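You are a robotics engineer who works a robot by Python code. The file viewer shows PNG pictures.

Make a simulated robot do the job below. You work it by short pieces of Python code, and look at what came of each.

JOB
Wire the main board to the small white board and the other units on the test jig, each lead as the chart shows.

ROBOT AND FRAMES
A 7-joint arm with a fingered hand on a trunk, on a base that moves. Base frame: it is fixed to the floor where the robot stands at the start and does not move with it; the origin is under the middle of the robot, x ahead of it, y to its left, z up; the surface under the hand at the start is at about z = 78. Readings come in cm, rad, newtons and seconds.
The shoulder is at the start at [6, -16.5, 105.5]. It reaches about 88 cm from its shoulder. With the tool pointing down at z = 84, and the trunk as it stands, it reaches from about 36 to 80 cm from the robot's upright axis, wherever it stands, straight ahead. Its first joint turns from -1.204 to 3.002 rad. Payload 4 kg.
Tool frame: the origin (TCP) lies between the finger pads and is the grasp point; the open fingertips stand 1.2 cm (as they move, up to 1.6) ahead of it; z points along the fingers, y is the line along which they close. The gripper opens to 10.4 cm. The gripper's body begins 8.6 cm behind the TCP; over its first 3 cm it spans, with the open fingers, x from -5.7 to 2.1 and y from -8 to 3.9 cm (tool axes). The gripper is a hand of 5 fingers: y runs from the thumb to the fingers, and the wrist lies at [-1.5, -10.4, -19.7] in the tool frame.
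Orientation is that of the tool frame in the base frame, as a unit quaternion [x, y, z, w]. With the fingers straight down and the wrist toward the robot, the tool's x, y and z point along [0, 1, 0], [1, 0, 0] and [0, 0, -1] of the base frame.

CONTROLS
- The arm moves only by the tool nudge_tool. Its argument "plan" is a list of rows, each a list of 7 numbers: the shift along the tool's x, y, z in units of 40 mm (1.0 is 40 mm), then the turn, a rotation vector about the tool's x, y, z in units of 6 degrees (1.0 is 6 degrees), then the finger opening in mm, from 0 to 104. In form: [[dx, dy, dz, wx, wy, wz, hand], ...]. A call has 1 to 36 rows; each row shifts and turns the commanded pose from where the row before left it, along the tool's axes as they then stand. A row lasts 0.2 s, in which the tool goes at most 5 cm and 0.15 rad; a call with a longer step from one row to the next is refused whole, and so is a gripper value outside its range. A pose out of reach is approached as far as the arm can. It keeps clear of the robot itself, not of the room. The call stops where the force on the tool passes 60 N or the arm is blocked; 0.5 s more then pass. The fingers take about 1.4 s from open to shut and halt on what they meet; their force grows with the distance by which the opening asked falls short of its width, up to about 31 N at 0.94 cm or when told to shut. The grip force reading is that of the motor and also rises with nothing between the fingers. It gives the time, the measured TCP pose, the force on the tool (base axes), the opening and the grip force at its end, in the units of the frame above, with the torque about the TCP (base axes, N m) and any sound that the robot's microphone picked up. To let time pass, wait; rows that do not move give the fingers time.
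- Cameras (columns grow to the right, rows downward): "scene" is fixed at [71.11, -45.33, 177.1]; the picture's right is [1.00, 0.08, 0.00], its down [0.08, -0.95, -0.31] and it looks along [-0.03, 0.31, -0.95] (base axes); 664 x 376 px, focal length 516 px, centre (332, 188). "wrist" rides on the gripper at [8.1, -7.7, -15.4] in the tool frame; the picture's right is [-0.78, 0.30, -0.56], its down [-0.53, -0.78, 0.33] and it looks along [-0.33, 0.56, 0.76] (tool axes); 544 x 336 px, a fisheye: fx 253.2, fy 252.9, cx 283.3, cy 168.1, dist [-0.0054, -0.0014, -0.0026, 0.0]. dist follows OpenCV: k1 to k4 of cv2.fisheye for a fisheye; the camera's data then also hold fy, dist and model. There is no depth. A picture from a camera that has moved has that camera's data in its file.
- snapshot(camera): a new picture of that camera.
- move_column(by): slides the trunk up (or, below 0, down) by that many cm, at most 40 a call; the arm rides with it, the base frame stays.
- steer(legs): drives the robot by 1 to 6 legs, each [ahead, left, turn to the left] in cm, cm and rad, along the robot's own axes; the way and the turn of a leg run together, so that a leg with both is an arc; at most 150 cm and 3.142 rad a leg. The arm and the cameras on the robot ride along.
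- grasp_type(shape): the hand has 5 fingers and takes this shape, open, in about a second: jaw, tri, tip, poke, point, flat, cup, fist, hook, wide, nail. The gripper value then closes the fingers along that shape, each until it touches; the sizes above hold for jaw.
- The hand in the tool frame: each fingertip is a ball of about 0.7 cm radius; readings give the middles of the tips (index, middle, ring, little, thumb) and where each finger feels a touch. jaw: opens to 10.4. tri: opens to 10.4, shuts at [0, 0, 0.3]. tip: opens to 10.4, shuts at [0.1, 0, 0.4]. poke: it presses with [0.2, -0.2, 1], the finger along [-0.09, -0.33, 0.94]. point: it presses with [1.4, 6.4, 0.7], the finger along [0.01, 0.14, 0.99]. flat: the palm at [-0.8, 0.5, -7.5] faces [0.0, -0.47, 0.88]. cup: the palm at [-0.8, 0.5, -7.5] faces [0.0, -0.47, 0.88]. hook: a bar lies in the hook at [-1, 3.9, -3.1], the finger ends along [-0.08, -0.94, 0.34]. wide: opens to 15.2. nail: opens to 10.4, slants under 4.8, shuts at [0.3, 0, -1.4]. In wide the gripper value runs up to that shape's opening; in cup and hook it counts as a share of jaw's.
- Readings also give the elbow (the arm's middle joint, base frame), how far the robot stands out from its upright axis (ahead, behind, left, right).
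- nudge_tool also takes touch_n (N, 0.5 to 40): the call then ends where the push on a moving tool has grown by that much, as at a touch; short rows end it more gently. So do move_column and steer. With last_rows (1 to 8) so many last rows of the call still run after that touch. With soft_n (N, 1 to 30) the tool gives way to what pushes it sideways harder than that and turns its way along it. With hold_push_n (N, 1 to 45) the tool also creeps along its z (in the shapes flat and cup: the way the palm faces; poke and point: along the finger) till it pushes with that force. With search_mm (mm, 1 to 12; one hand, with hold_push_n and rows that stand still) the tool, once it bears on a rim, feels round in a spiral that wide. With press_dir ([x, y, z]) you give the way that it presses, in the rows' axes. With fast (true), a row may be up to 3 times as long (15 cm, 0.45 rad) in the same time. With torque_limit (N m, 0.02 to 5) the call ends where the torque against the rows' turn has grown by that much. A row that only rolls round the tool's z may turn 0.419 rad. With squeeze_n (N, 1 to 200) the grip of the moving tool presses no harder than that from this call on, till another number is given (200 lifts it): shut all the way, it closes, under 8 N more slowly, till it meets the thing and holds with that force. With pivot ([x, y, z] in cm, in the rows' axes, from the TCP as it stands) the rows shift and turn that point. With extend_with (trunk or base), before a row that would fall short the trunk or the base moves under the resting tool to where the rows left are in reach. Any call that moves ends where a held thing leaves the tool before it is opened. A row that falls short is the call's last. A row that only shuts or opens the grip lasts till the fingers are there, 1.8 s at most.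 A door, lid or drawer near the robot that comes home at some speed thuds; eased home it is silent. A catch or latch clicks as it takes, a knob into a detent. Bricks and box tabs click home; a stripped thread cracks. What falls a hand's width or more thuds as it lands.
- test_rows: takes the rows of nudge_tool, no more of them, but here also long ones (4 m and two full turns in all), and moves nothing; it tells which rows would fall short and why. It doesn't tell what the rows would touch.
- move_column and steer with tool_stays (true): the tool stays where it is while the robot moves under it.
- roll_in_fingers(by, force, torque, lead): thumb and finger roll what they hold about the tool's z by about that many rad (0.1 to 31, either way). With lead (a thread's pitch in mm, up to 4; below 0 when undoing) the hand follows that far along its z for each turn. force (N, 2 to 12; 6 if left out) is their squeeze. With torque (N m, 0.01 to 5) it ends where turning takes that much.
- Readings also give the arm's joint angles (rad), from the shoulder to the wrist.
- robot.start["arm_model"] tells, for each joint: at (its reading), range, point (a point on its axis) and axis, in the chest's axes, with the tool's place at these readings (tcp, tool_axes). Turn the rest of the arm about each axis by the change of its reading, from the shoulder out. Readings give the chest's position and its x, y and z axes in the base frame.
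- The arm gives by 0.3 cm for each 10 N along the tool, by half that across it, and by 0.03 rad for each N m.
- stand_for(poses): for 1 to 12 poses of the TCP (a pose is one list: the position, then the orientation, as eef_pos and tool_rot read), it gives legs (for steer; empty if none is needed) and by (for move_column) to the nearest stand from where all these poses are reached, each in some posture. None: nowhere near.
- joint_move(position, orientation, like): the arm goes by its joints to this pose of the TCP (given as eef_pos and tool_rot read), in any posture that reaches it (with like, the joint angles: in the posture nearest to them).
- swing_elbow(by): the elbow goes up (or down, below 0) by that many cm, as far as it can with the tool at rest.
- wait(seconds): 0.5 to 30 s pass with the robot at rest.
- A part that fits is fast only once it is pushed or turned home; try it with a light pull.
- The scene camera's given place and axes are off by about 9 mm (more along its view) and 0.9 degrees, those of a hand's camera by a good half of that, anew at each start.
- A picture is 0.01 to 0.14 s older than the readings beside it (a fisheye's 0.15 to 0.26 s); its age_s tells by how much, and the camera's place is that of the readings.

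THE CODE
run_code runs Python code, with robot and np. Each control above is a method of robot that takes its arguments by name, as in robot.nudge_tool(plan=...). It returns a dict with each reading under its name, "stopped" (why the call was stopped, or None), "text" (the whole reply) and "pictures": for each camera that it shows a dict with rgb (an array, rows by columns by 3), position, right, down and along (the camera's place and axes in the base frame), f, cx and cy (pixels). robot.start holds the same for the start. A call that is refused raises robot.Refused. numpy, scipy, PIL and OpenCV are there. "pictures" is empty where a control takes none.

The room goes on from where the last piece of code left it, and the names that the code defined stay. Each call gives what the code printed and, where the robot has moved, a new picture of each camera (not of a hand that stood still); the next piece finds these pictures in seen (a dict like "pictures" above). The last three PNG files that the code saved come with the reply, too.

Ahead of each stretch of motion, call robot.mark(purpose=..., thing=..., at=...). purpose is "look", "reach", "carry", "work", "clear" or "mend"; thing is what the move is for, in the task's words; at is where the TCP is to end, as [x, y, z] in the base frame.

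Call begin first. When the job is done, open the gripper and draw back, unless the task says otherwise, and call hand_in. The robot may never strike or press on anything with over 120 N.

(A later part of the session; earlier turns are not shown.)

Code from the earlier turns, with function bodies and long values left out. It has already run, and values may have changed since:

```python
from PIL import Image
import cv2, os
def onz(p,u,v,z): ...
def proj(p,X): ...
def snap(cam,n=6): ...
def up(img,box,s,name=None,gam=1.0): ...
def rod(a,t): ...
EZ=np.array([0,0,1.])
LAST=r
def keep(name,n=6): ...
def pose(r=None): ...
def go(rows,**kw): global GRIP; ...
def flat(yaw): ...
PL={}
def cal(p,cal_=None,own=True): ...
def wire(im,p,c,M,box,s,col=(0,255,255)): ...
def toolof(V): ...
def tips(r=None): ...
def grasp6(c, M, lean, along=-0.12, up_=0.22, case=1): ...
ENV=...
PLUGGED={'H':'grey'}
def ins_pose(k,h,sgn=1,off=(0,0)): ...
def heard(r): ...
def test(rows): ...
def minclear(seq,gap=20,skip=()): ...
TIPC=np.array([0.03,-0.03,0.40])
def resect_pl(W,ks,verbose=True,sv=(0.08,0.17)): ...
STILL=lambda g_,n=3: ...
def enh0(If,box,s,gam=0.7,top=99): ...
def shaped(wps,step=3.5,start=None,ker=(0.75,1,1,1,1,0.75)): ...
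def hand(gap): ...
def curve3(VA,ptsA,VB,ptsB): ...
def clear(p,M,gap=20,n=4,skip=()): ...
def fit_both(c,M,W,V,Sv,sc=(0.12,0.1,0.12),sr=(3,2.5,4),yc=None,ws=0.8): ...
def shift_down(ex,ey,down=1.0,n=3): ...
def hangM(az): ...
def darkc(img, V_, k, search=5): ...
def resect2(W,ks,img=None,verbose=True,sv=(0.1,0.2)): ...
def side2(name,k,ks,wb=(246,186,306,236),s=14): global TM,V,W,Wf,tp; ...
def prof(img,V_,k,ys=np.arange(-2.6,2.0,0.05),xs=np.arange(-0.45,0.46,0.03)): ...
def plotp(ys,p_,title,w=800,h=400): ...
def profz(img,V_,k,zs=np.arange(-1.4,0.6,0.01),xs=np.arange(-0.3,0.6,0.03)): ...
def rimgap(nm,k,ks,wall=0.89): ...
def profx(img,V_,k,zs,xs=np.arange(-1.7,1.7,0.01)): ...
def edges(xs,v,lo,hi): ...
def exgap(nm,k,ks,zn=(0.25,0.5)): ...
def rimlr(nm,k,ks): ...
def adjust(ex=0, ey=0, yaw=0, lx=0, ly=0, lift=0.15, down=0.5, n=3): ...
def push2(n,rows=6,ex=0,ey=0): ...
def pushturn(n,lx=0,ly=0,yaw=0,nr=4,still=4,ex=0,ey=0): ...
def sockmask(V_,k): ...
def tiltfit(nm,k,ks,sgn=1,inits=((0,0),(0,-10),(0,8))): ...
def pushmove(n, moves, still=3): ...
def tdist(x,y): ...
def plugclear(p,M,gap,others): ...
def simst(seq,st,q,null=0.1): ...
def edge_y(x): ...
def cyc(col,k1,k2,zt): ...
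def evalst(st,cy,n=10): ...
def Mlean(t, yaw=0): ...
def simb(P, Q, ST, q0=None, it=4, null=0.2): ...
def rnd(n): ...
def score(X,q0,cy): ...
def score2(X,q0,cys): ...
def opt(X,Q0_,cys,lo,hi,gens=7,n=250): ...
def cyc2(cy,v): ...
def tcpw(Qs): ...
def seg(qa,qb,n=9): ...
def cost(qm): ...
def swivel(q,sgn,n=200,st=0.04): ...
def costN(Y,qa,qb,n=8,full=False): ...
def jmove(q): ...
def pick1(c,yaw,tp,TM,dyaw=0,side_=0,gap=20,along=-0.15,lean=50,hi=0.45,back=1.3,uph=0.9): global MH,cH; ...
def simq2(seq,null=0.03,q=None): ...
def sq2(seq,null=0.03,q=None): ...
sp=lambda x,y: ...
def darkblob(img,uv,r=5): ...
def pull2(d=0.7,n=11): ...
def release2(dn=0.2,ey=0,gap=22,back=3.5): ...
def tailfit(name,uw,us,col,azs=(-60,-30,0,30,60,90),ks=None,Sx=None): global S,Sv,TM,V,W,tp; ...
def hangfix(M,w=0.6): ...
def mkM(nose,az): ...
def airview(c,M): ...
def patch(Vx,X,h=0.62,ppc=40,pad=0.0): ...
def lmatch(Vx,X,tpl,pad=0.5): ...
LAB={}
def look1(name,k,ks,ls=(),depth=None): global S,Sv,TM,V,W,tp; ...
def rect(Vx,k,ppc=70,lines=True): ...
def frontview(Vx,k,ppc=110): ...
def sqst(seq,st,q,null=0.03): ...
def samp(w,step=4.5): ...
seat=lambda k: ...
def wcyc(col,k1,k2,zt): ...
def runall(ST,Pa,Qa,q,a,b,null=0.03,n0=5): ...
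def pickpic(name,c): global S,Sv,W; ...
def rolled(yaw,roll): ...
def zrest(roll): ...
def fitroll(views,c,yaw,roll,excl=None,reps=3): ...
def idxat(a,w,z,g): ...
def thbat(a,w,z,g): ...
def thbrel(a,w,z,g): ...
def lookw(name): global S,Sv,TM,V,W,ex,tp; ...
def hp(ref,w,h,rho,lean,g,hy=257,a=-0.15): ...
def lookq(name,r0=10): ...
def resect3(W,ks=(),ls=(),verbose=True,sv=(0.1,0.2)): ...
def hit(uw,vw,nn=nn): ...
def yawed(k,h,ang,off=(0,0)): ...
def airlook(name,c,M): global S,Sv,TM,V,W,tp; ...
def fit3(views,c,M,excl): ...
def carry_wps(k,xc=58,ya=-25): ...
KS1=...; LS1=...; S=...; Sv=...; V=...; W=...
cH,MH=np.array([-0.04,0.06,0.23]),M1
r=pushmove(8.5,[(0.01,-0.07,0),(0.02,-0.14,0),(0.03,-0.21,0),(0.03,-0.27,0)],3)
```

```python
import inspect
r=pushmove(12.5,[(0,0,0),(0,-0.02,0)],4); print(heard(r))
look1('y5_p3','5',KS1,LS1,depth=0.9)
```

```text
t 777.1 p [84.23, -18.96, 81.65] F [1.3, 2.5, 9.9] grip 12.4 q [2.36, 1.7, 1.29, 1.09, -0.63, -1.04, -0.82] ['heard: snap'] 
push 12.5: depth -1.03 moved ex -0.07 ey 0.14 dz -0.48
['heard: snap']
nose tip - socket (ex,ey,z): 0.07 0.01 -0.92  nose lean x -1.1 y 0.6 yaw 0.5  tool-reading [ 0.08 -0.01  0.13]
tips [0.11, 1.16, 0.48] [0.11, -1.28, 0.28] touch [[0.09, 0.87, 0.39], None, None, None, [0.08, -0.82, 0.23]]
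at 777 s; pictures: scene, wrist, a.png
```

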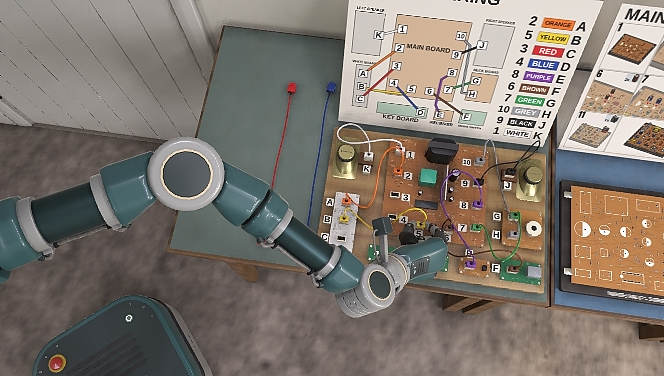

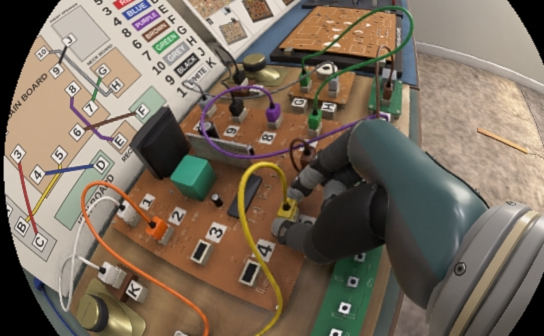

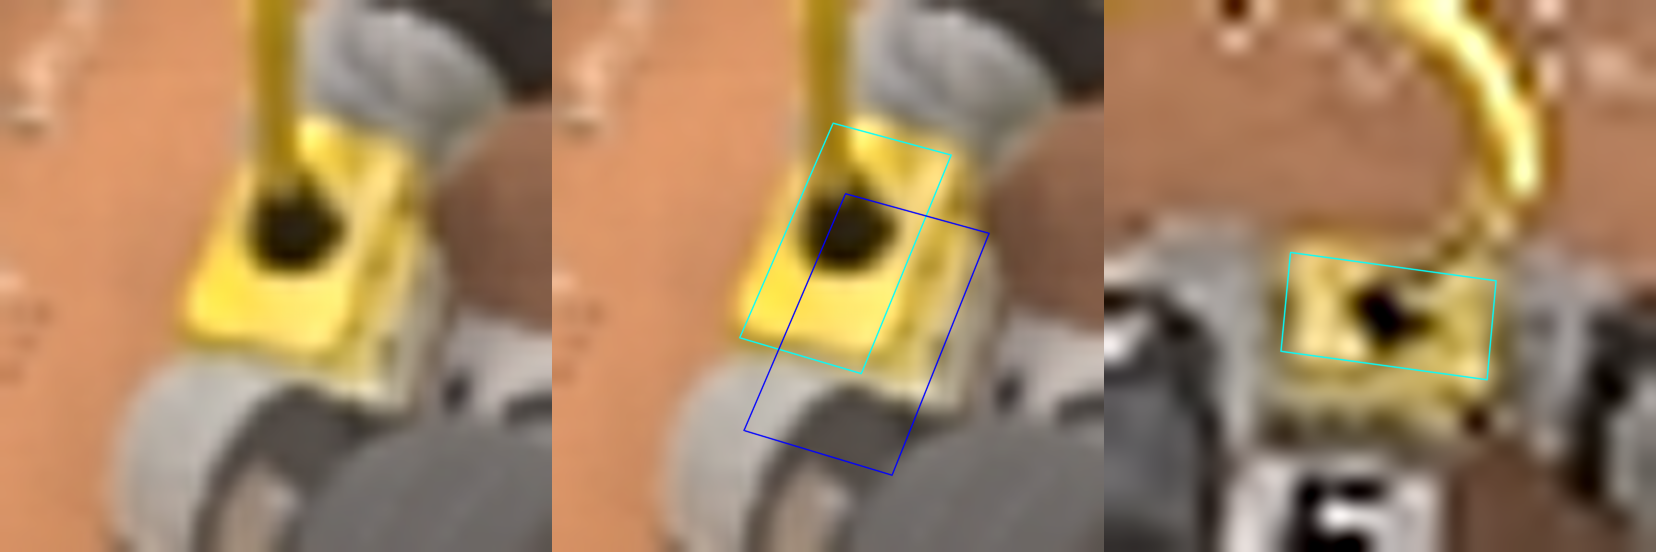

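```python
r=pushmove(13,[(0,0,0)],2); print(heard(r))
r=pull2(1.1,16); print(heard(r))
look1('y5_pull','5',KS1,LS1,depth=0.9)
```

```text
t 777.9 p [84.23, -18.97, 81.6] F [1.9, 4.0, 12.3] grip 13.7 q [2.36, 1.7, 1.29, 1.09, -0.63, -1.04, -0.83]  
push 13: depth -1.08 moved ex 0.00 ey -0.01 dz -0.05
[]
t 780.1 p [84.18, -19.0, 82.0] F [2.9, 3.6, -2.0] grip 13.4 q [2.36, 1.69, 1.29, 1.12, -0.63, -1.06, -0.83]  
rose 0.4 ['mean force: [2.27, 3.4, -2.23]']
[]
nose tip - socket (ex,ey,z): 0.01 0.01 -0.69  nose lean x -1.1 y 0.7 yaw 0.5  tool-reading [0.07 0.03 0.01]
tips [0.11, 1.16, 0.48] [-0.08, -1.32, 0.3] touch [[0.09, 0.78, 0.42], None, None, None, [-0.08, -0.83, 0.19]]
at 780 s; pictures: scene, wrist, a.png
```

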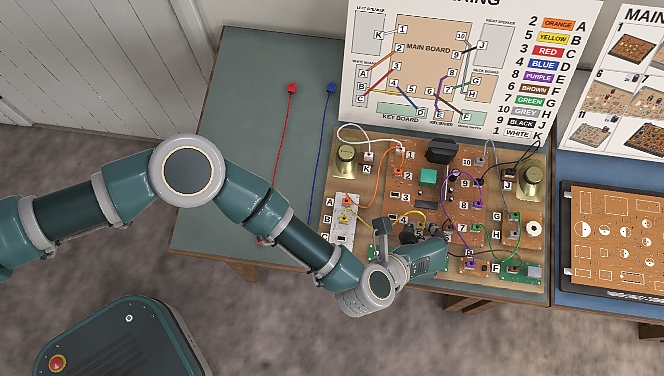

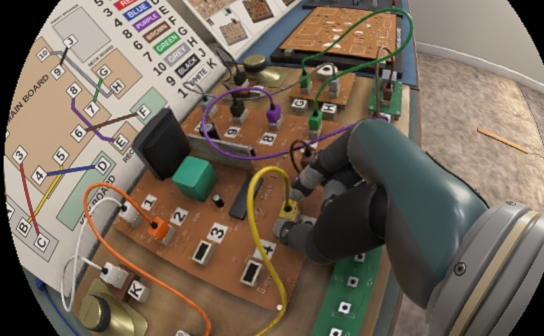

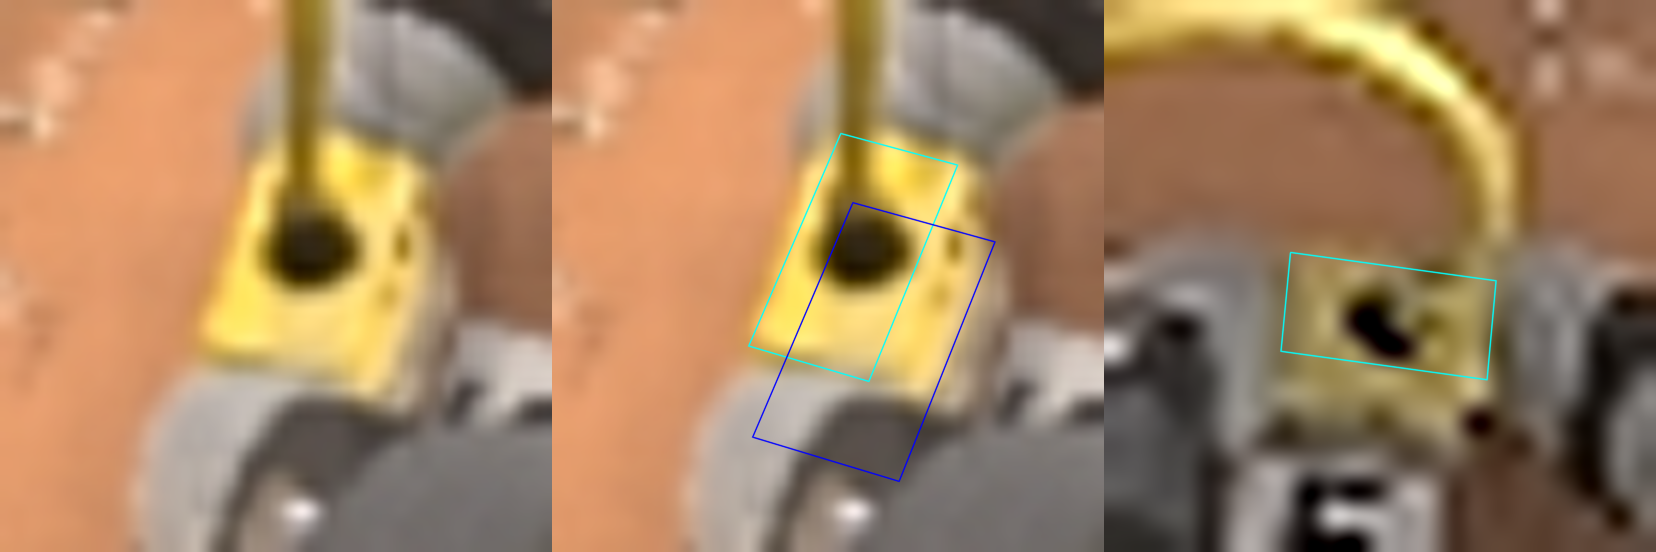

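```python
PLUGGED['5']='yellow'
a=up(S['rgb'],(320,160,480,280),6,None,0.8); b=cv2.resize(W['rgb'][120:336,140:400],None,fx=720/216,fy=720/216,interpolation=cv2.INTER_CUBIC)
print(a.shape,b.shape); Image.fromarray(np.hstack([a,b[:a.shape[0]]])).save('a.png')
```

```text
(720, 960, 3) (720, 867, 3)
at 780 s; pictures: a.png
```

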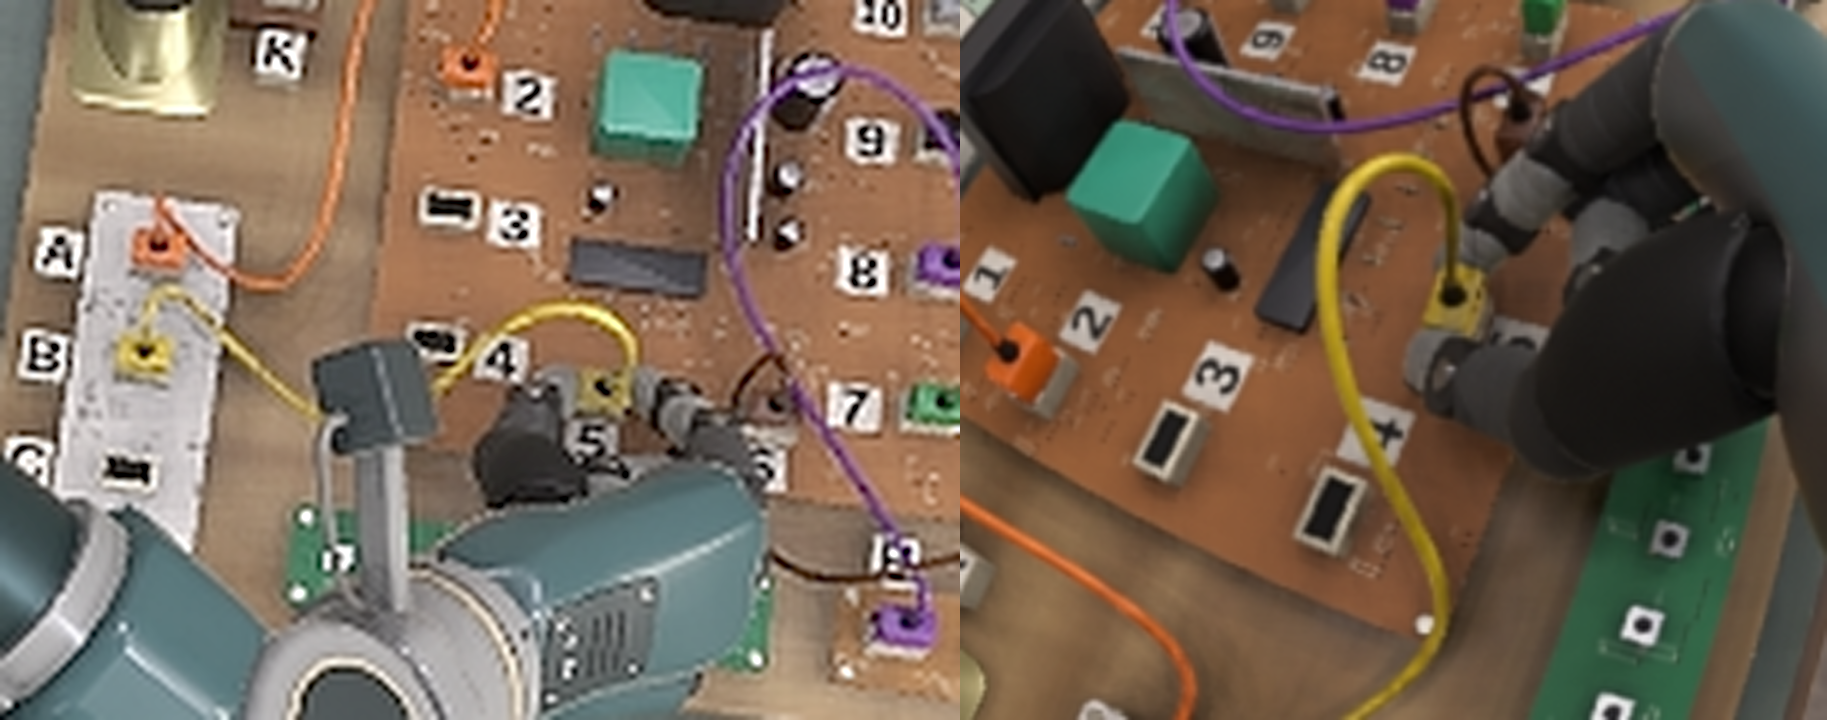

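```python
def curve3(V,wp,Sv,sp,zr=(79.3,95)):
    sp=np.array(sp,float); D=np.concatenate([np.linspace(sp[i],sp[i+1],30) for i in range(len(sp)-1)]); out=[]
    for u,v in wp:
        Z=np.arange(zr[0],zr[1],0.05); X=np.array([onz(V,u,v,z) for z in Z]); U=proj(Sv,X); d=np.linalg.norm(U[:,None]-D[None],axis=2).min(1)
        loc=[i for i in range(1,len(d)-1) if d[i]<=d[i-1] and d[i]<=d[i+1] and d[i]<0.7]
        print((round(u),round(v)),[np.round(X[i],1).tolist() for i in loc]); out.append([X[i] for i in loc])
    return out
k=720/216; wp=[(140+(x-960)/k,120+y/k) for x,y in[(1452,230),(1435,175),(1395,162),(1345,185),(1326,260),(1345,380),(1380,465),(1420,540),(1440,610),(1420,665),(1355,715)]]
sp=[(320+x/6,160+y/6) for x,y in[(610,385),(630,360),(615,325),(565,312),(510,325),(470,360),(435,392),(380,425),(320,412),(280,388),(230,345),(195,305),(170,292),(150,305),(145,350)]]
_=curve3(V,wp,Sv,sp)
c=PL['red_n']['c']; yaw=PL['red_n']['yaw']; print(c,np.degrees(yaw))
ph,Mh=grasp6(c,flat(yaw),50,-3.2,4.5,1)
rows0,st,wb=release2(0.15,0.12,21,3.0)
wps=wb+[((76,-24,92),Mlean(0.92),21),((64,-24,93),Mlean(0.6),21),((c[0]+4,-20,88.5),Mlean(0.15),21),(ph,Mh,21)]
rows,seq=shaped(wps,4,start=st); _=sq2(seq); print(len(rows),minclear(seq[2:],21),test(rows0+rows))
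pp,Mp=grasp6(c,flat(yaw),50,-0.2,0.2,1); print(clear(pp,Mp,21),plugclear(pp,Mp,21,['blue_n']))
```

```text
(288, 189) [[84.5, -19.1, 84.9], [78.7, -22.1, 94.9]]
(282, 172) [[84.3, -19.1, 87.0]]
(270, 169) [[83.8, -18.7, 87.9], [79.2, -21.6, 94.7]]
(256, 176) [[82.1, -18.9, 89.7], [82.0, -19.0, 89.8], [81.9, -19.0, 89.9], [81.9, -19.1, 90.0], [81.8, -19.1, 90.1], [81.7, -19.1, 90.2], [81.7, -19.2, 90.3], [81.6, -19.3, 90.5], [81.5, -19.3, 90.6], [81.5, -19.4, 90.7], [81.4, -19.4, 90.8], [81.3, -19.5, 90.9], [81.3, -19.5, 91.0], [81.2, -19.6, 91.1], [81.1, -19.6, 91.2], [81.1, -19.7, 91.3], [81.0, -19.7, 91.4], [80.9, -19.8, 91.5], [80.9, -19.8, 91.6], [80.8, -19.9, 91.7], [80.7, -19.9, 91.8], [80.6, -20.0, 92.1], [80.5, -20.1, 92.2], [80.5, -20.1, 92.3], [80.4, -20.2, 92.4], [80.3, -20.2, 92.5], [80.3, -20.3, 92.6], [80.2, -20.3, 92.7], [80.0, -20.5, 93.0], [79.9, -20.5, 93.1]]
(250, 198) []
(256, 234) [[82.6, -16.2, 79.4], [82.5, -16.3, 79.7], [82.4, -16.4, 80.0], [82.3, -16.5, 80.3], [82.2, -16.6, 80.6], [82.1, -16.8, 80.9], [82.0, -16.9, 81.2], [81.9, -17.0, 81.5], [81.9, -17.1, 81.8], [81.8, -17.2, 82.1], [81.7, -17.3, 82.4], [81.6, -17.4, 82.7], [81.5, -17.5, 82.9], [81.4, -17.6, 83.2], [81.3, -17.7, 83.5], [80.9, -18.1, 84.7], [80.8, -18.2, 84.9], [80.8, -18.3, 85.2]]
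(266, 260) [[79.9, -18.9, 83.1]]
(278, 282) [[78.6, -20.2, 83.6]]
(284, 303) [[77.5, -20.9, 82.8]]
(278, 320) [[76.3, -21.0, 83.7]]
(258, 334) [[74.8, -19.4, 79.9]]
[ 54.46 -23.08  78.57] -93.90350729395257
n 20 min 0.46 at 10 [ 2.06  0.83  1.51  2.05 -1.21 -0.63 -0.91] end 0.63 [ 1.21  0.41  1.94  1.71 -2.23 -0.91  0.24] err 0.00 min|q6| 0.42 elbow z 103
20 (0.74, 'b5', 'idxtip', 0) True
[(0.3, 'table', 'thb'), (5.64, 'jig', 'idx'), (8.5, 'whiteb', 'idx'), (9.0, 'main', 'idxtip')] [(3.62, 'blue_n', 'body', 'idx'), (4.14, 'blue_n', 'boot', 'idx')]
at 780 s; pictures: scene, wrist
```

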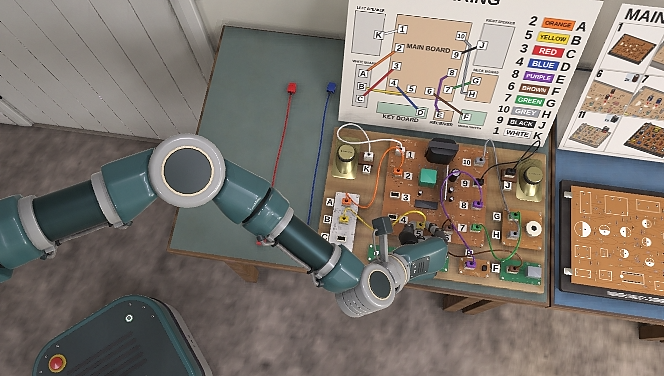

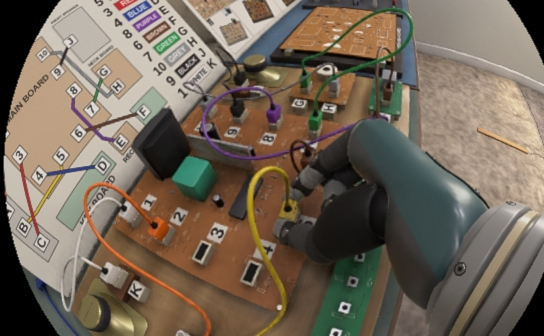

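```python
robot.mark(purpose="clear",thing="yellow lead's plug in socket 5",at=[float(v) for v in wb[0][0]])
r=go(rows0); r=go(rows[:4])
robot.mark(purpose="reach",thing="red lead's near plug",at=[float(v) for v in ph])
r=go(rows[4:])
W=keep('red_hover',8); V=resect_pl(W,['red_n','blue_n']); tp,TM=toolof(V); print(tp-pose()[0])
S=snap('scene',8); Sv=cal(S)
u,v=proj(V,c).astype(int); wb_=(u-30,v-30,u+30,v+30); im=enh0(W['rgb'],wb_,10,0.7); wire(im,V,c,flat(yaw),wb_,10)
b=up(S['rgb'],(320,160,480,280),5,None,0.8); Image.fromarray(np.hstack([im,b])).save('a.png')
```

```text
t 781.8 p [84.19, -19.0, 82.11] F [-0.3, 0.2, 0.0] grip 0.0 q [2.36, 1.69, 1.29, 1.11, -0.63, -1.05, -0.82]  
t 783.2 p [81.33, -21.58, 86.4] F [0.4, -0.2, 0.1] grip 0.1 q [2.32, 1.54, 1.25, 1.39, -0.69, -1.14, -0.85]  
t 787.6 p [54.87, -19.67, 83.64] F [-0.1, -0.1, -0.3] grip 0.0 q [1.25, 0.45, 1.97, 1.71, -2.28, -0.86, 0.26]  
resect  red_n(0.4,-0.9|13) blue_n(0.4,-1.2|12) 
  x [-0.02  0.05  0.01 -0.11 -0.04  0.  ] res [0.1 0.2]
[-0.08 -0.05 -0.02]
at 788 s; pictures: scene, wrist, a.png
```

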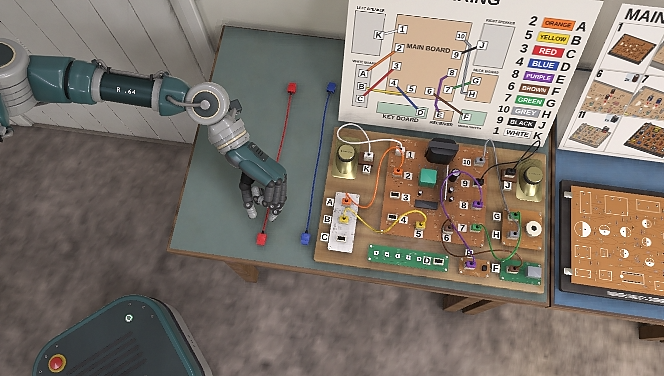

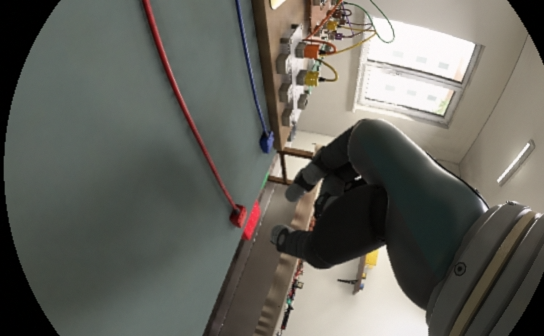

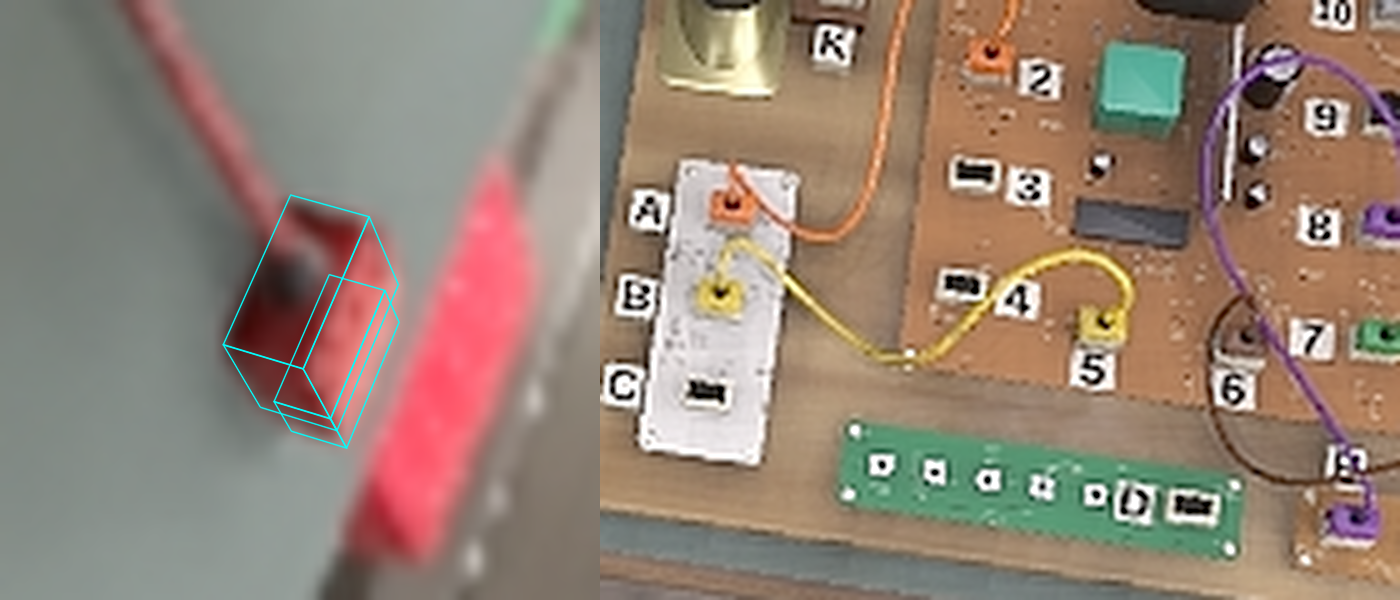

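```python
robot.mark(purpose="reach",thing="red lead's near plug",at=[float(v) for v in pp])
loc=pick1(c,yaw,tp,TM,gap=21,along=-0.2); LASTM=flat(yaw); pickpic('red_pick',c); tips()
```

```text
t 788.8 p [54.71, -21.39, 80.14] F [0.1, 0.1, -0.8] grip 0.0 q [1.19, 0.43, 2.05, 1.71, -2.23, -0.81, 0.29]  
t 791.1 p [54.57, -22.49, 78.98] F [1.1, -0.4, -0.2] grip 0.0 q [1.17, 0.43, 2.08, 1.72, -2.2, -0.79, 0.29]  STOP stopped in row 9: the force on the tool changed by as much a
tips mid in plug frame [-0.26 -0.03  0.11] touch [[0.25, 1.99, 1.34], None, None, None, [0.3, -2.2, 1.17]]
tips [-0.08, 1.72, 0.35] [-0.18, -1.77, 0.32] touch [[0.25, 1.99, 1.34], None, None, None, [0.3, -2.2, 1.17]]
at 791 s; pictures: scene, wrist, a.png
```

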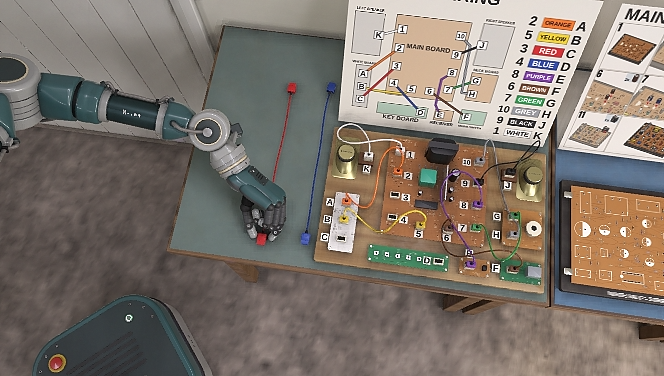

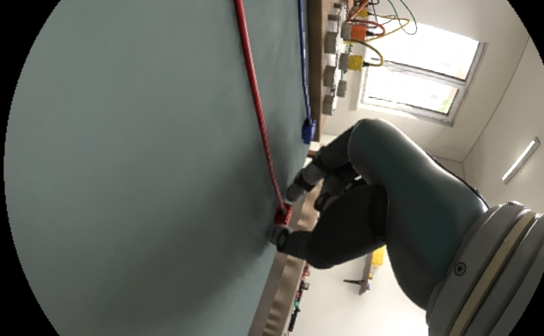

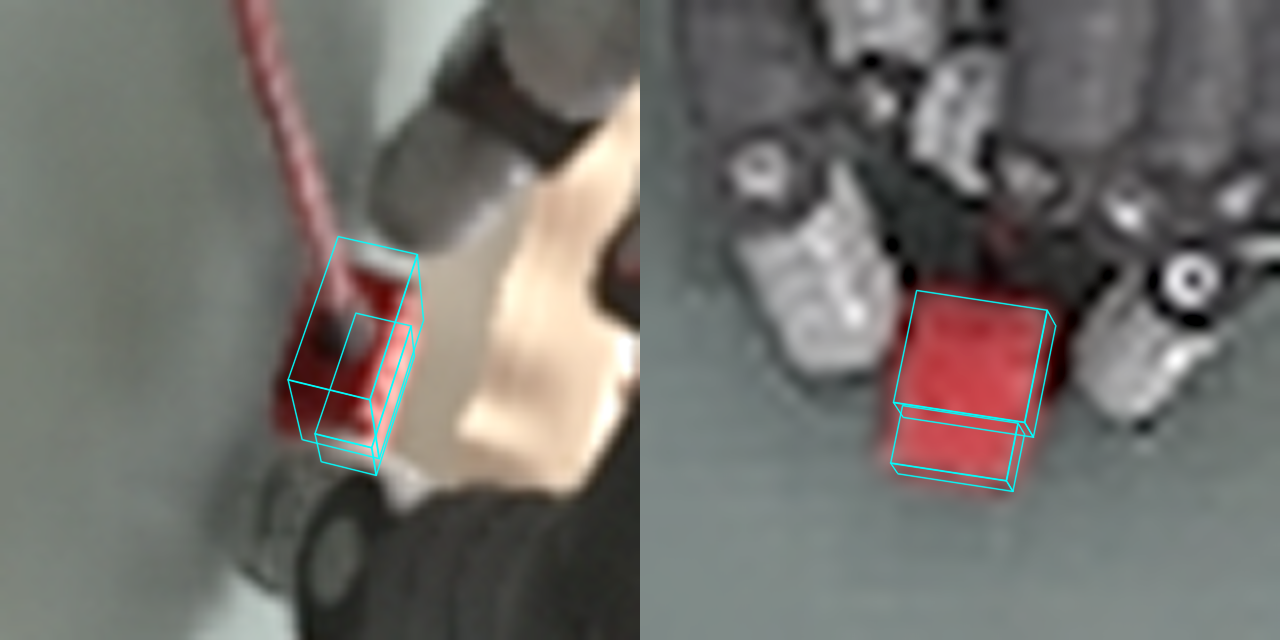

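```python
r=go([[0]*7]+STILL(0,1),squeeze_n=12.5); GRIP=0; tips(); pickpic('red_closed',c)
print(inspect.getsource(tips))
```

```text
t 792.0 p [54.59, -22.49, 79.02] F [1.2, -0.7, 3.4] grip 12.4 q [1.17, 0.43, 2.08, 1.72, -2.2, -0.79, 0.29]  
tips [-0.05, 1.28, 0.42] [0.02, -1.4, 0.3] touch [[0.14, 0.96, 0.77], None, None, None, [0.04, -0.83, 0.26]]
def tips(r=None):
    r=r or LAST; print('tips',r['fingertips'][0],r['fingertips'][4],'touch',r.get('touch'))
at 792 s; pictures: scene, wrist, a.png
```

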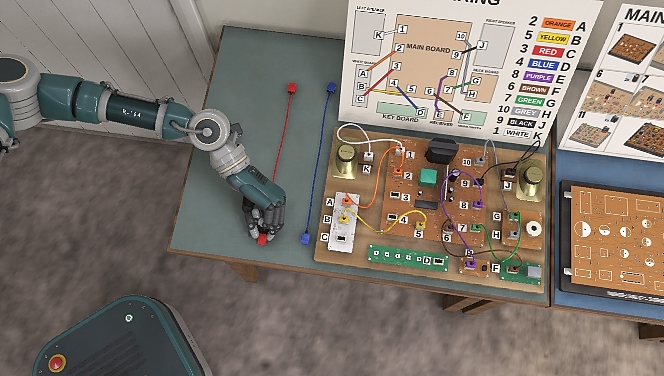

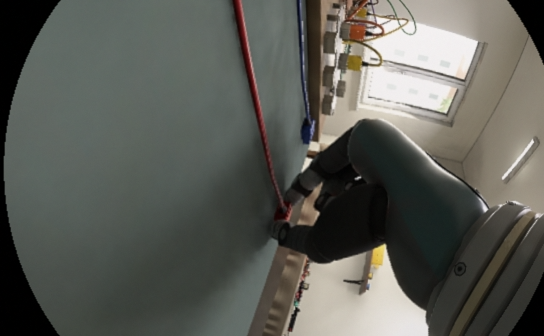

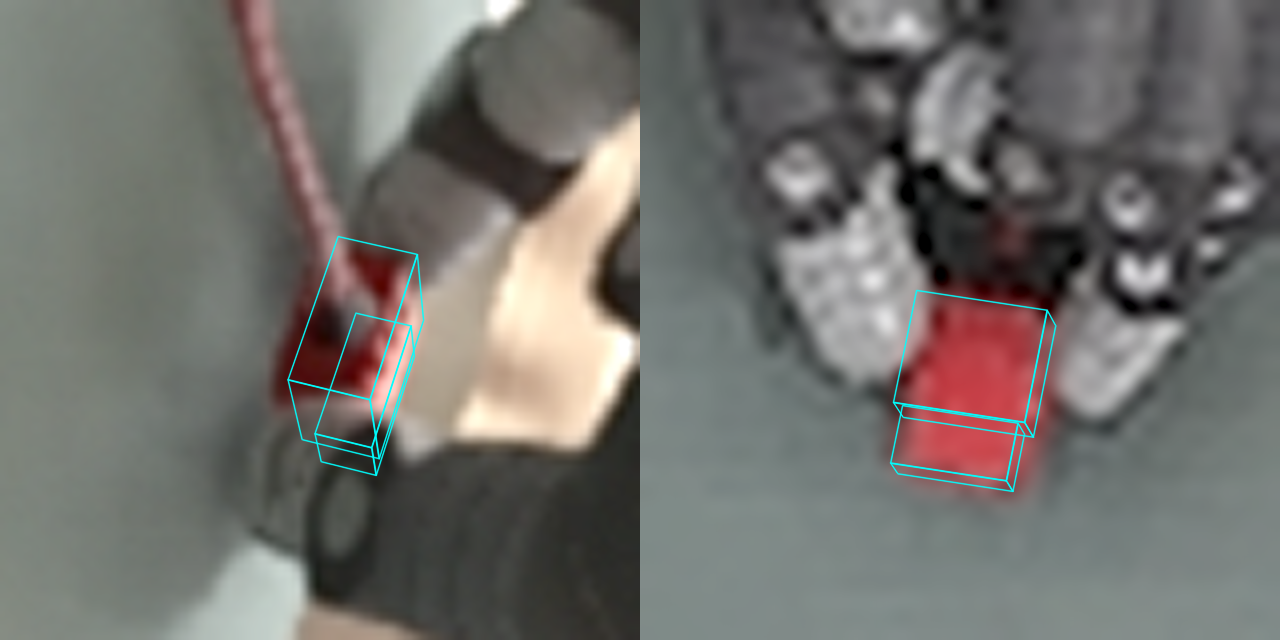

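```python
tm=(np.array(LAST['fingertips'][0])+np.array(LAST['fingertips'][4]))/2; print(cH,tm,TIPC); print(MH)
for k in ['3','4','C','D']:
    for h in (0,-0.9):
        p,M=ins_pose(k,h,1); print(k,h,np.round(p,2),clear(p,M,16,4,skip=('S'+k,'s'+k,k)))
print(list(ENV.keys()))
```

```text
[-0.05 -0.    0.67] [-0.02 -0.06  0.36] [ 0.03 -0.03  0.4 ]
[[-0.64  0.   -0.77]
 [-0.    1.    0.01]
 [ 0.77  0.   -0.64]]
3 0 [ 79.3  -13.43  83.05] [(1.53, 'P5', 'rngK'), (1.76, 'b5', 'rngK'), (2.29, 'S4', 'litK'), (2.31, 'ic', 'idxtip')]
3 -0.9 [ 79.3  -13.43  82.15] [(1.12, 'P5', 'rngK'), (1.45, 'main', 'litK'), (1.65, 'S4', 'rng'), (1.67, 'b5', 'rngK')]
4 0 [ 79.04 -17.91  83.05] [(2.01, 'b5', 'idx'), (2.02, 'P5', 'idx'), (2.21, 'btn2', 'litK'), (2.35, 'keyb', 'litK')]
4 -0.9 [ 79.04 -17.91  82.15] [(1.31, 'btn2', 'litK'), (1.43, 'P5', 'idx'), (1.45, 'keyb', 'litK'), (1.48, 'main', 'idx')]
C 0 [ 69.68 -22.86  83.05] [(1.45, 'whiteb', 'nail'), (2.57, 'PB', 'idxtip'), (2.84, 'SB', 'idxtip'), (2.93, 'bB', 'idxtip')]
C -0.9 [ 69.68 -22.86  82.15] [(0.55, 'whiteb', 'nail'), (2.52, 'SB', 'idxtip'), (2.53, 'jig', 'idx'), (2.56, 'PB', 'idxtip')]
D 0 [ 87.89 -25.66  83.05] [(1.45, 'keyb', 'nail'), (1.84, 'btn4', 'nail'), (2.44, 'PE', 'idx'), (2.58, 'Eb', 'idxtip')]
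D -0.9 [ 87.89 -25.66  82.15] [(0.55, 'keyb', 'nail'), (1.3, 'btn4', 'thbtip'), (1.97, 'Eb', 'idxtip'), (2.02, 'PE', 'idx')]
['table', 'jig', 'main', 'whiteb', 'keyb', 'Eb', 'Fb', 'Fsw', 'neckb', 'neck', 'hs', 'capB', 'cap1', 'cap2', 'cap3', 'green', 'fly', 'ic', 'spkR', 'spkL', 'coneR', 'coneL', 'Jb', 'Kb', 'nextb', 'S1', 'S2', 'S3', 'S4', 'S5', 'S6', 'S7', 'S8', 'S9', 'S10', 'SK', 'SA', 'SB', 'SC', 'SD', 'SE', 'SF', 'SG', 'SH', 'SJ', 'Klab', 'Glab', 'Hlab', 'btn0', 'btn1', 'btn2', 'btn3', 'btn4']
at 792 s; pictures: none, as the robot has not moved
```

```python
cH=np.array([cH[0],tm[1]+0.015,cH[2]])
p0,M0=pose(); ph,Mh=ins_pose('3',0.9,1); xt=73.5; yt=edge_y(xt)-2
w1=[(p0+[0.1,0.6,2.5],M0,0),(p0+[1,9,17],Mlean(0.12),0),((p0[0]+3,p0[1]+15,110.8),Mlean(0.25,5),0)]
w2=[((60.5,-36,110.8),Mlean(0.3,-5),0),((xt,yt-6,100),Mlean(0.55,-2),0),((xt,yt-3,92.5),Mlean(0.8,3),0)]
w3=[((76,-21,90),Mlean(0.95,6),0),(ph+[-0.6,-0.3,2.5],rod(EZ,np.radians(4))@Mh,0),(ph,Mh,0)]
rowsA,seqA=shaped(w1+w2[:2],3.2); o=sq2(seqA); rowsB,seqB=shaped(w2[2:]+w3,2.6,start=seqA[-1]); _=sq2(seqB,q=o[-1][0])
print(len(rowsA),len(rowsB),test(rowsA),minclear(seqB,16,skip=('S3',)))
```

```text
n 31 min 0.48 at 22 [ 2.    0.82  0.99  2.04 -1.82 -0.95 -0.75] end 0.62 [ 2.35  1.26  0.84  1.79 -1.26 -1.07 -0.95] err 0.00 min|q6| 0.81 elbow z 101
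n 20 min 0.50 at 15 [ 2.46  1.38  1.3   1.47 -0.71 -0.99 -0.97] end 0.53 [ 2.44  1.42  1.41  1.38 -0.66 -0.86 -0.99] err 0.00 min|q6| 0.86 elbow z 117
31 20 True (2.09, 'b5', 'rngK', 19)
at 792 s; pictures: scene, wrist
```

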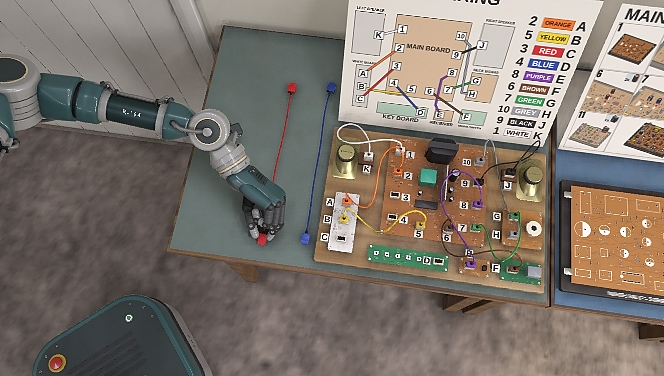

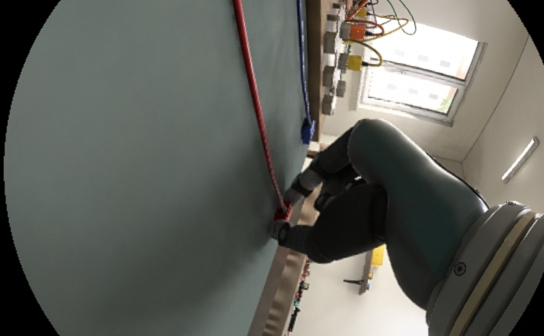

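```python
w2[0]=((59,-36,110.8),Mlean(0.3,-5),0)
rowsA,seqA=shaped(w1+w2[:2],3.2); o=sq2(seqA)
robot.mark(purpose="carry",thing="red lead's near plug to socket 3",at=[float(v) for v in ph])
r=go(rowsA); tips()
```

```text
n 31 min 0.44 at 22 [ 2.01  0.8   0.98  2.08 -1.81 -0.94 -0.77] end 0.61 [ 2.36  1.26  0.84  1.79 -1.27 -1.06 -0.95] err 0.00 min|q6| 0.81 elbow z 101
t 799.4 p [73.68, -37.65, 99.78] F [-0.3, -0.1, 0.0] grip 5.9 q [2.72, 1.12, 0.66, 1.79, -1.39, -0.87, -1.01]  
tips [0.12, 1.23, 0.57] [0.02, -1.4, 0.3] touch [[0.12, 0.64, 0.45], None, None, None, [0.05, -0.91, 0.3]]
at 799 s; pictures: scene, wrist
```

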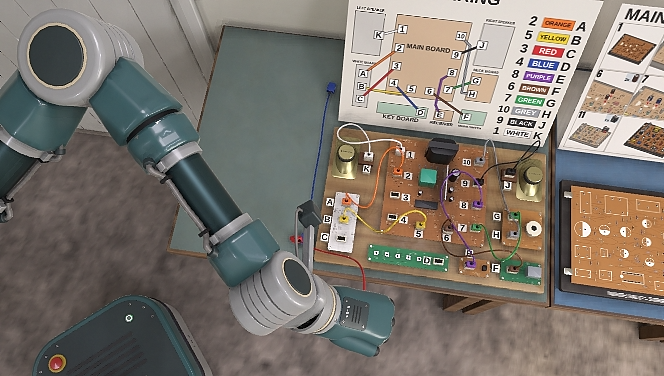

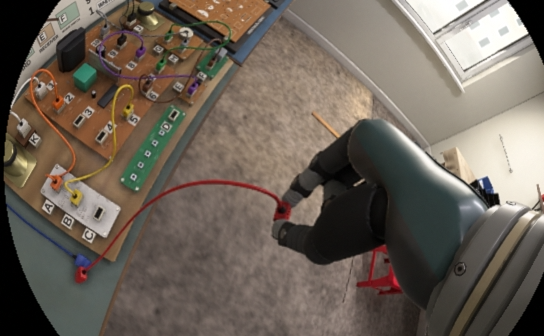

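```python
W=keep('red_cross',8); S=snap('scene',8); Sv=cal(S); V=resect3(W,['C','3','4'],['A','B','C','3','4'] if 'A' in LAB else ['3','4'])
bx=(275,218,335,262); a=up(S['rgb'],bx,14,None,0.8).copy(); wire(a,Sv,PL['blue_n']['c'],flat(PL['blue_n']['yaw']),bx,14)
wb_=(55,235,115,296); b=enh0(W['rgb'],wb_,10,0.8); b2=b.copy(); wire(b2,V,PL['blue_n']['c'],flat(PL['blue_n']['yaw']),wb_,10)
h=min(a.shape[0],b.shape[0]); Image.fromarray(np.hstack([a[:h],b[:h],b2[:h]])[:,:1990]).save('a.png')
```

```text
resect3  C(-0.98) 3(-0.90) 4(-0.92) LA(0.96) LB(0.93) LC(0.92) L3(0.92) L4(0.90) res [0.1 0.1 0.1 0.1 0.1 0.1 0.1 0. ]
at 799 s; pictures: a.png
```

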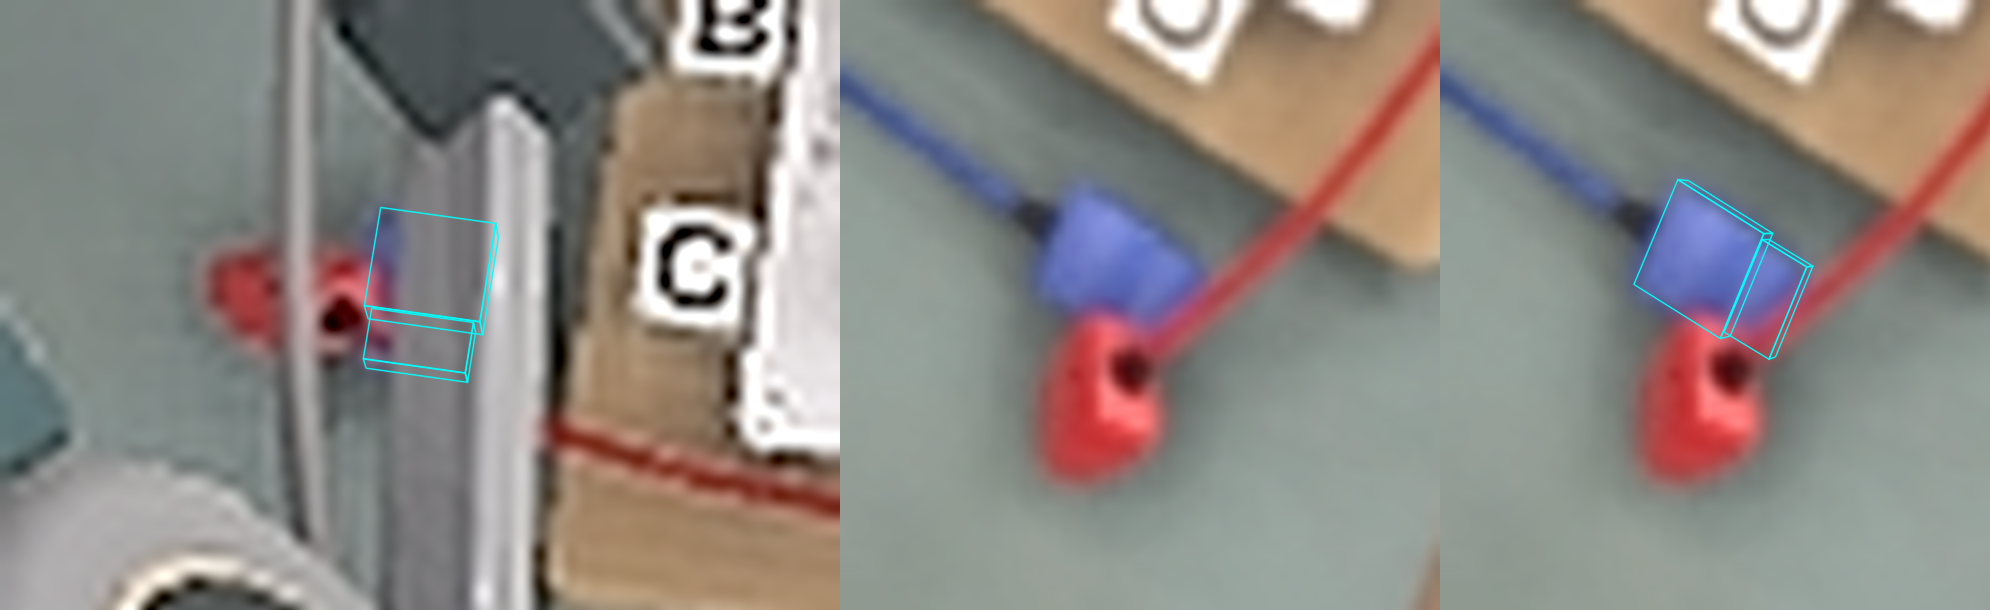

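```python
for X,L,Y in [((69,-51,103),0.5,-2),((68,-50,104),0.45,-5),((70,-49,103),0.5,-10)]:
    wa=[((70.5,-43,102.5),Mlean(0.5,Y),0),(X,Mlean(L,Y),0),((X[0]+3,X[1]+2,97),Mlean(0.65,Y/2),0),((xt,-39,93),Mlean(0.78,3),0)]
    rowsC,seqC=shaped(wa,2.6); o=sq2(seqC); print(len(rowsC),test(rowsC))
```

```text
n 18 min 0.26 at 7 [ 2.7   1.52  0.26  1.89 -1.11 -1.41 -1.14] end 0.35 [ 2.62  1.56  0.63  1.78 -0.83 -1.46 -1.06] err 0.00 min|q6| 0.88 elbow z 110
18 True
n 19 min 0.29 at 0 [ 2.68  1.13  0.68  1.8  -1.39 -0.88 -1.  ] end 0.40 [ 2.57  1.56  0.68  1.78 -0.83 -1.47 -1.06] err 0.00 min|q6| 0.88 elbow z 113
19 True
n 17 min 0.29 at 0 [ 2.68  1.12  0.69  1.8  -1.39 -0.88 -0.99] end 0.38 [ 2.58  1.56  0.66  1.78 -0.83 -1.47 -1.06] err 0.00 min|q6| 0.88 elbow z 114
17 True
at 799 s; pictures: scene, wrist
```

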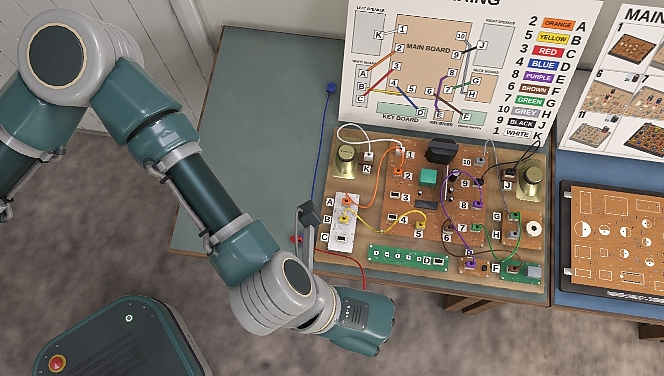

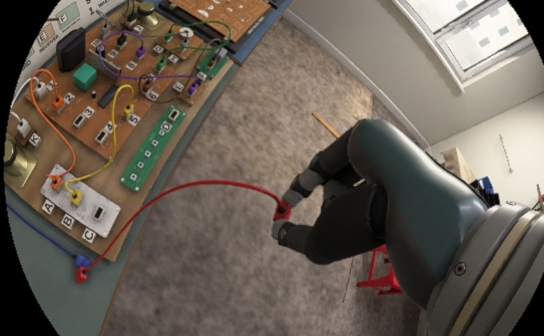

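```python
wa=[((70,-43,103),Mlean(0.48,-5),0),((68,-52,104.5),Mlean(0.45,-5),0),((71.5,-49,97),Mlean(0.65,-2),0)]
rowsC,seqC=shaped(wa,2.4); o=sq2(seqC)
if test(rowsC):
    r=go(rowsC); tips()
```

```text
n 17 min 0.29 at 0 [ 2.68  1.12  0.69  1.8  -1.39 -0.88 -1.  ] end 0.40 [ 2.47  1.76  0.5   1.83 -0.83 -1.61 -1.03] err 0.00 min|q6| 0.88 elbow z 110
t 803.2 p [71.58, -49.09, 96.97] F [0.1, -0.2, 0.1] grip 5.3 q [2.54, 1.82, 0.4, 1.82, -0.77, -1.64, -0.99]  
tips [0.12, 1.23, 0.57] [0.12, -1.47, 0.14] touch [[0.07, 0.75, 0.44], None, None, None, [0.08, -0.81, 0.28]]
at 804 s; pictures: scene, wrist
```

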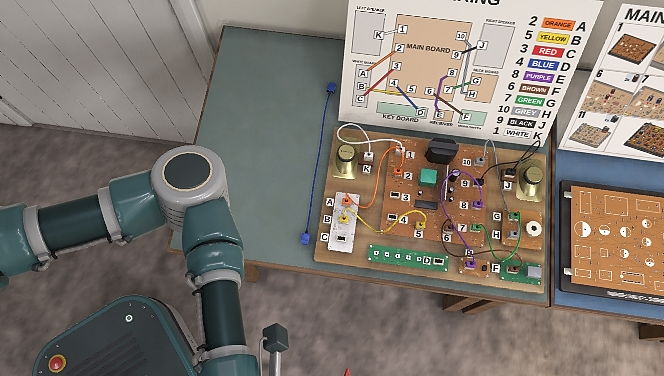

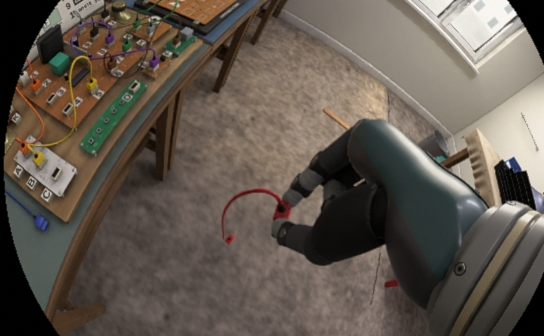

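```python
wb2=[((xt,-38,92.5),Mlean(0.8,2),0),((74,-30,91.5),Mlean(0.88,4),0)]+w3
rowsB,seqB=shaped(wb2,2.6); _=sq2(seqB); print(len(rowsB),minclear(seqB,16,skip=('S3',)))
if test(rowsB):
    r=go(rowsB); tips()
    KS1=['3','4']; LS1=['1','2','3','4','K','7','8','9','5']
    W=keep('r3_hover',10); S=snap('scene',8); Sv=cal(S); V=resect3(W,KS1,LS1)
    tm=(W['tips'][0]+W['tips'][4])/2; c2,M2=fit_both(cH,MH,W,V,Sv,yc=tm[1]+0.015); print(c2,cH)
```

```text
n 21 min 0.34 at 7 [ 2.63  1.49  0.71  1.79 -0.83 -1.4  -1.07] end 0.45 [ 2.52  1.41  1.36  1.4  -0.66 -0.85 -1.02] err 0.00 min|q6| 0.85 elbow z 109
21 (2.09, 'b5', 'rngK', 20)
t 811.2 p [79.09, -13.5, 83.87] F [-0.6, -0.1, 0.9] grip 5.0 q [2.63, 1.4, 1.25, 1.41, -0.68, -0.86, -1.02]  
tips [0.12, 1.23, 0.57] [-0.01, -1.35, 0.3] touch [[0.13, 0.69, 0.37], None, None, None, [0.0, -0.91, 0.26]]
resect3  3(-0.37) 4(-0.19) L1(0.98) L2(0.95) L3(0.45) L4(-0.10) LK(0.86) L7(0.22) L8(0.93) L9(0.90) L5(0.24) res [0.  0.  0.  0.1 0.1]
both dx [ 0.14 -0.01  0.07  1.03 -4.02  6.05 -0.01  0.02 -0.  ] e [np.float64(10.4), np.float64(19.1)]
[ 0.09 -0.05  0.74] [-0.05 -0.04  0.67]
at 811 s; pictures: scene, wrist, a.png
```

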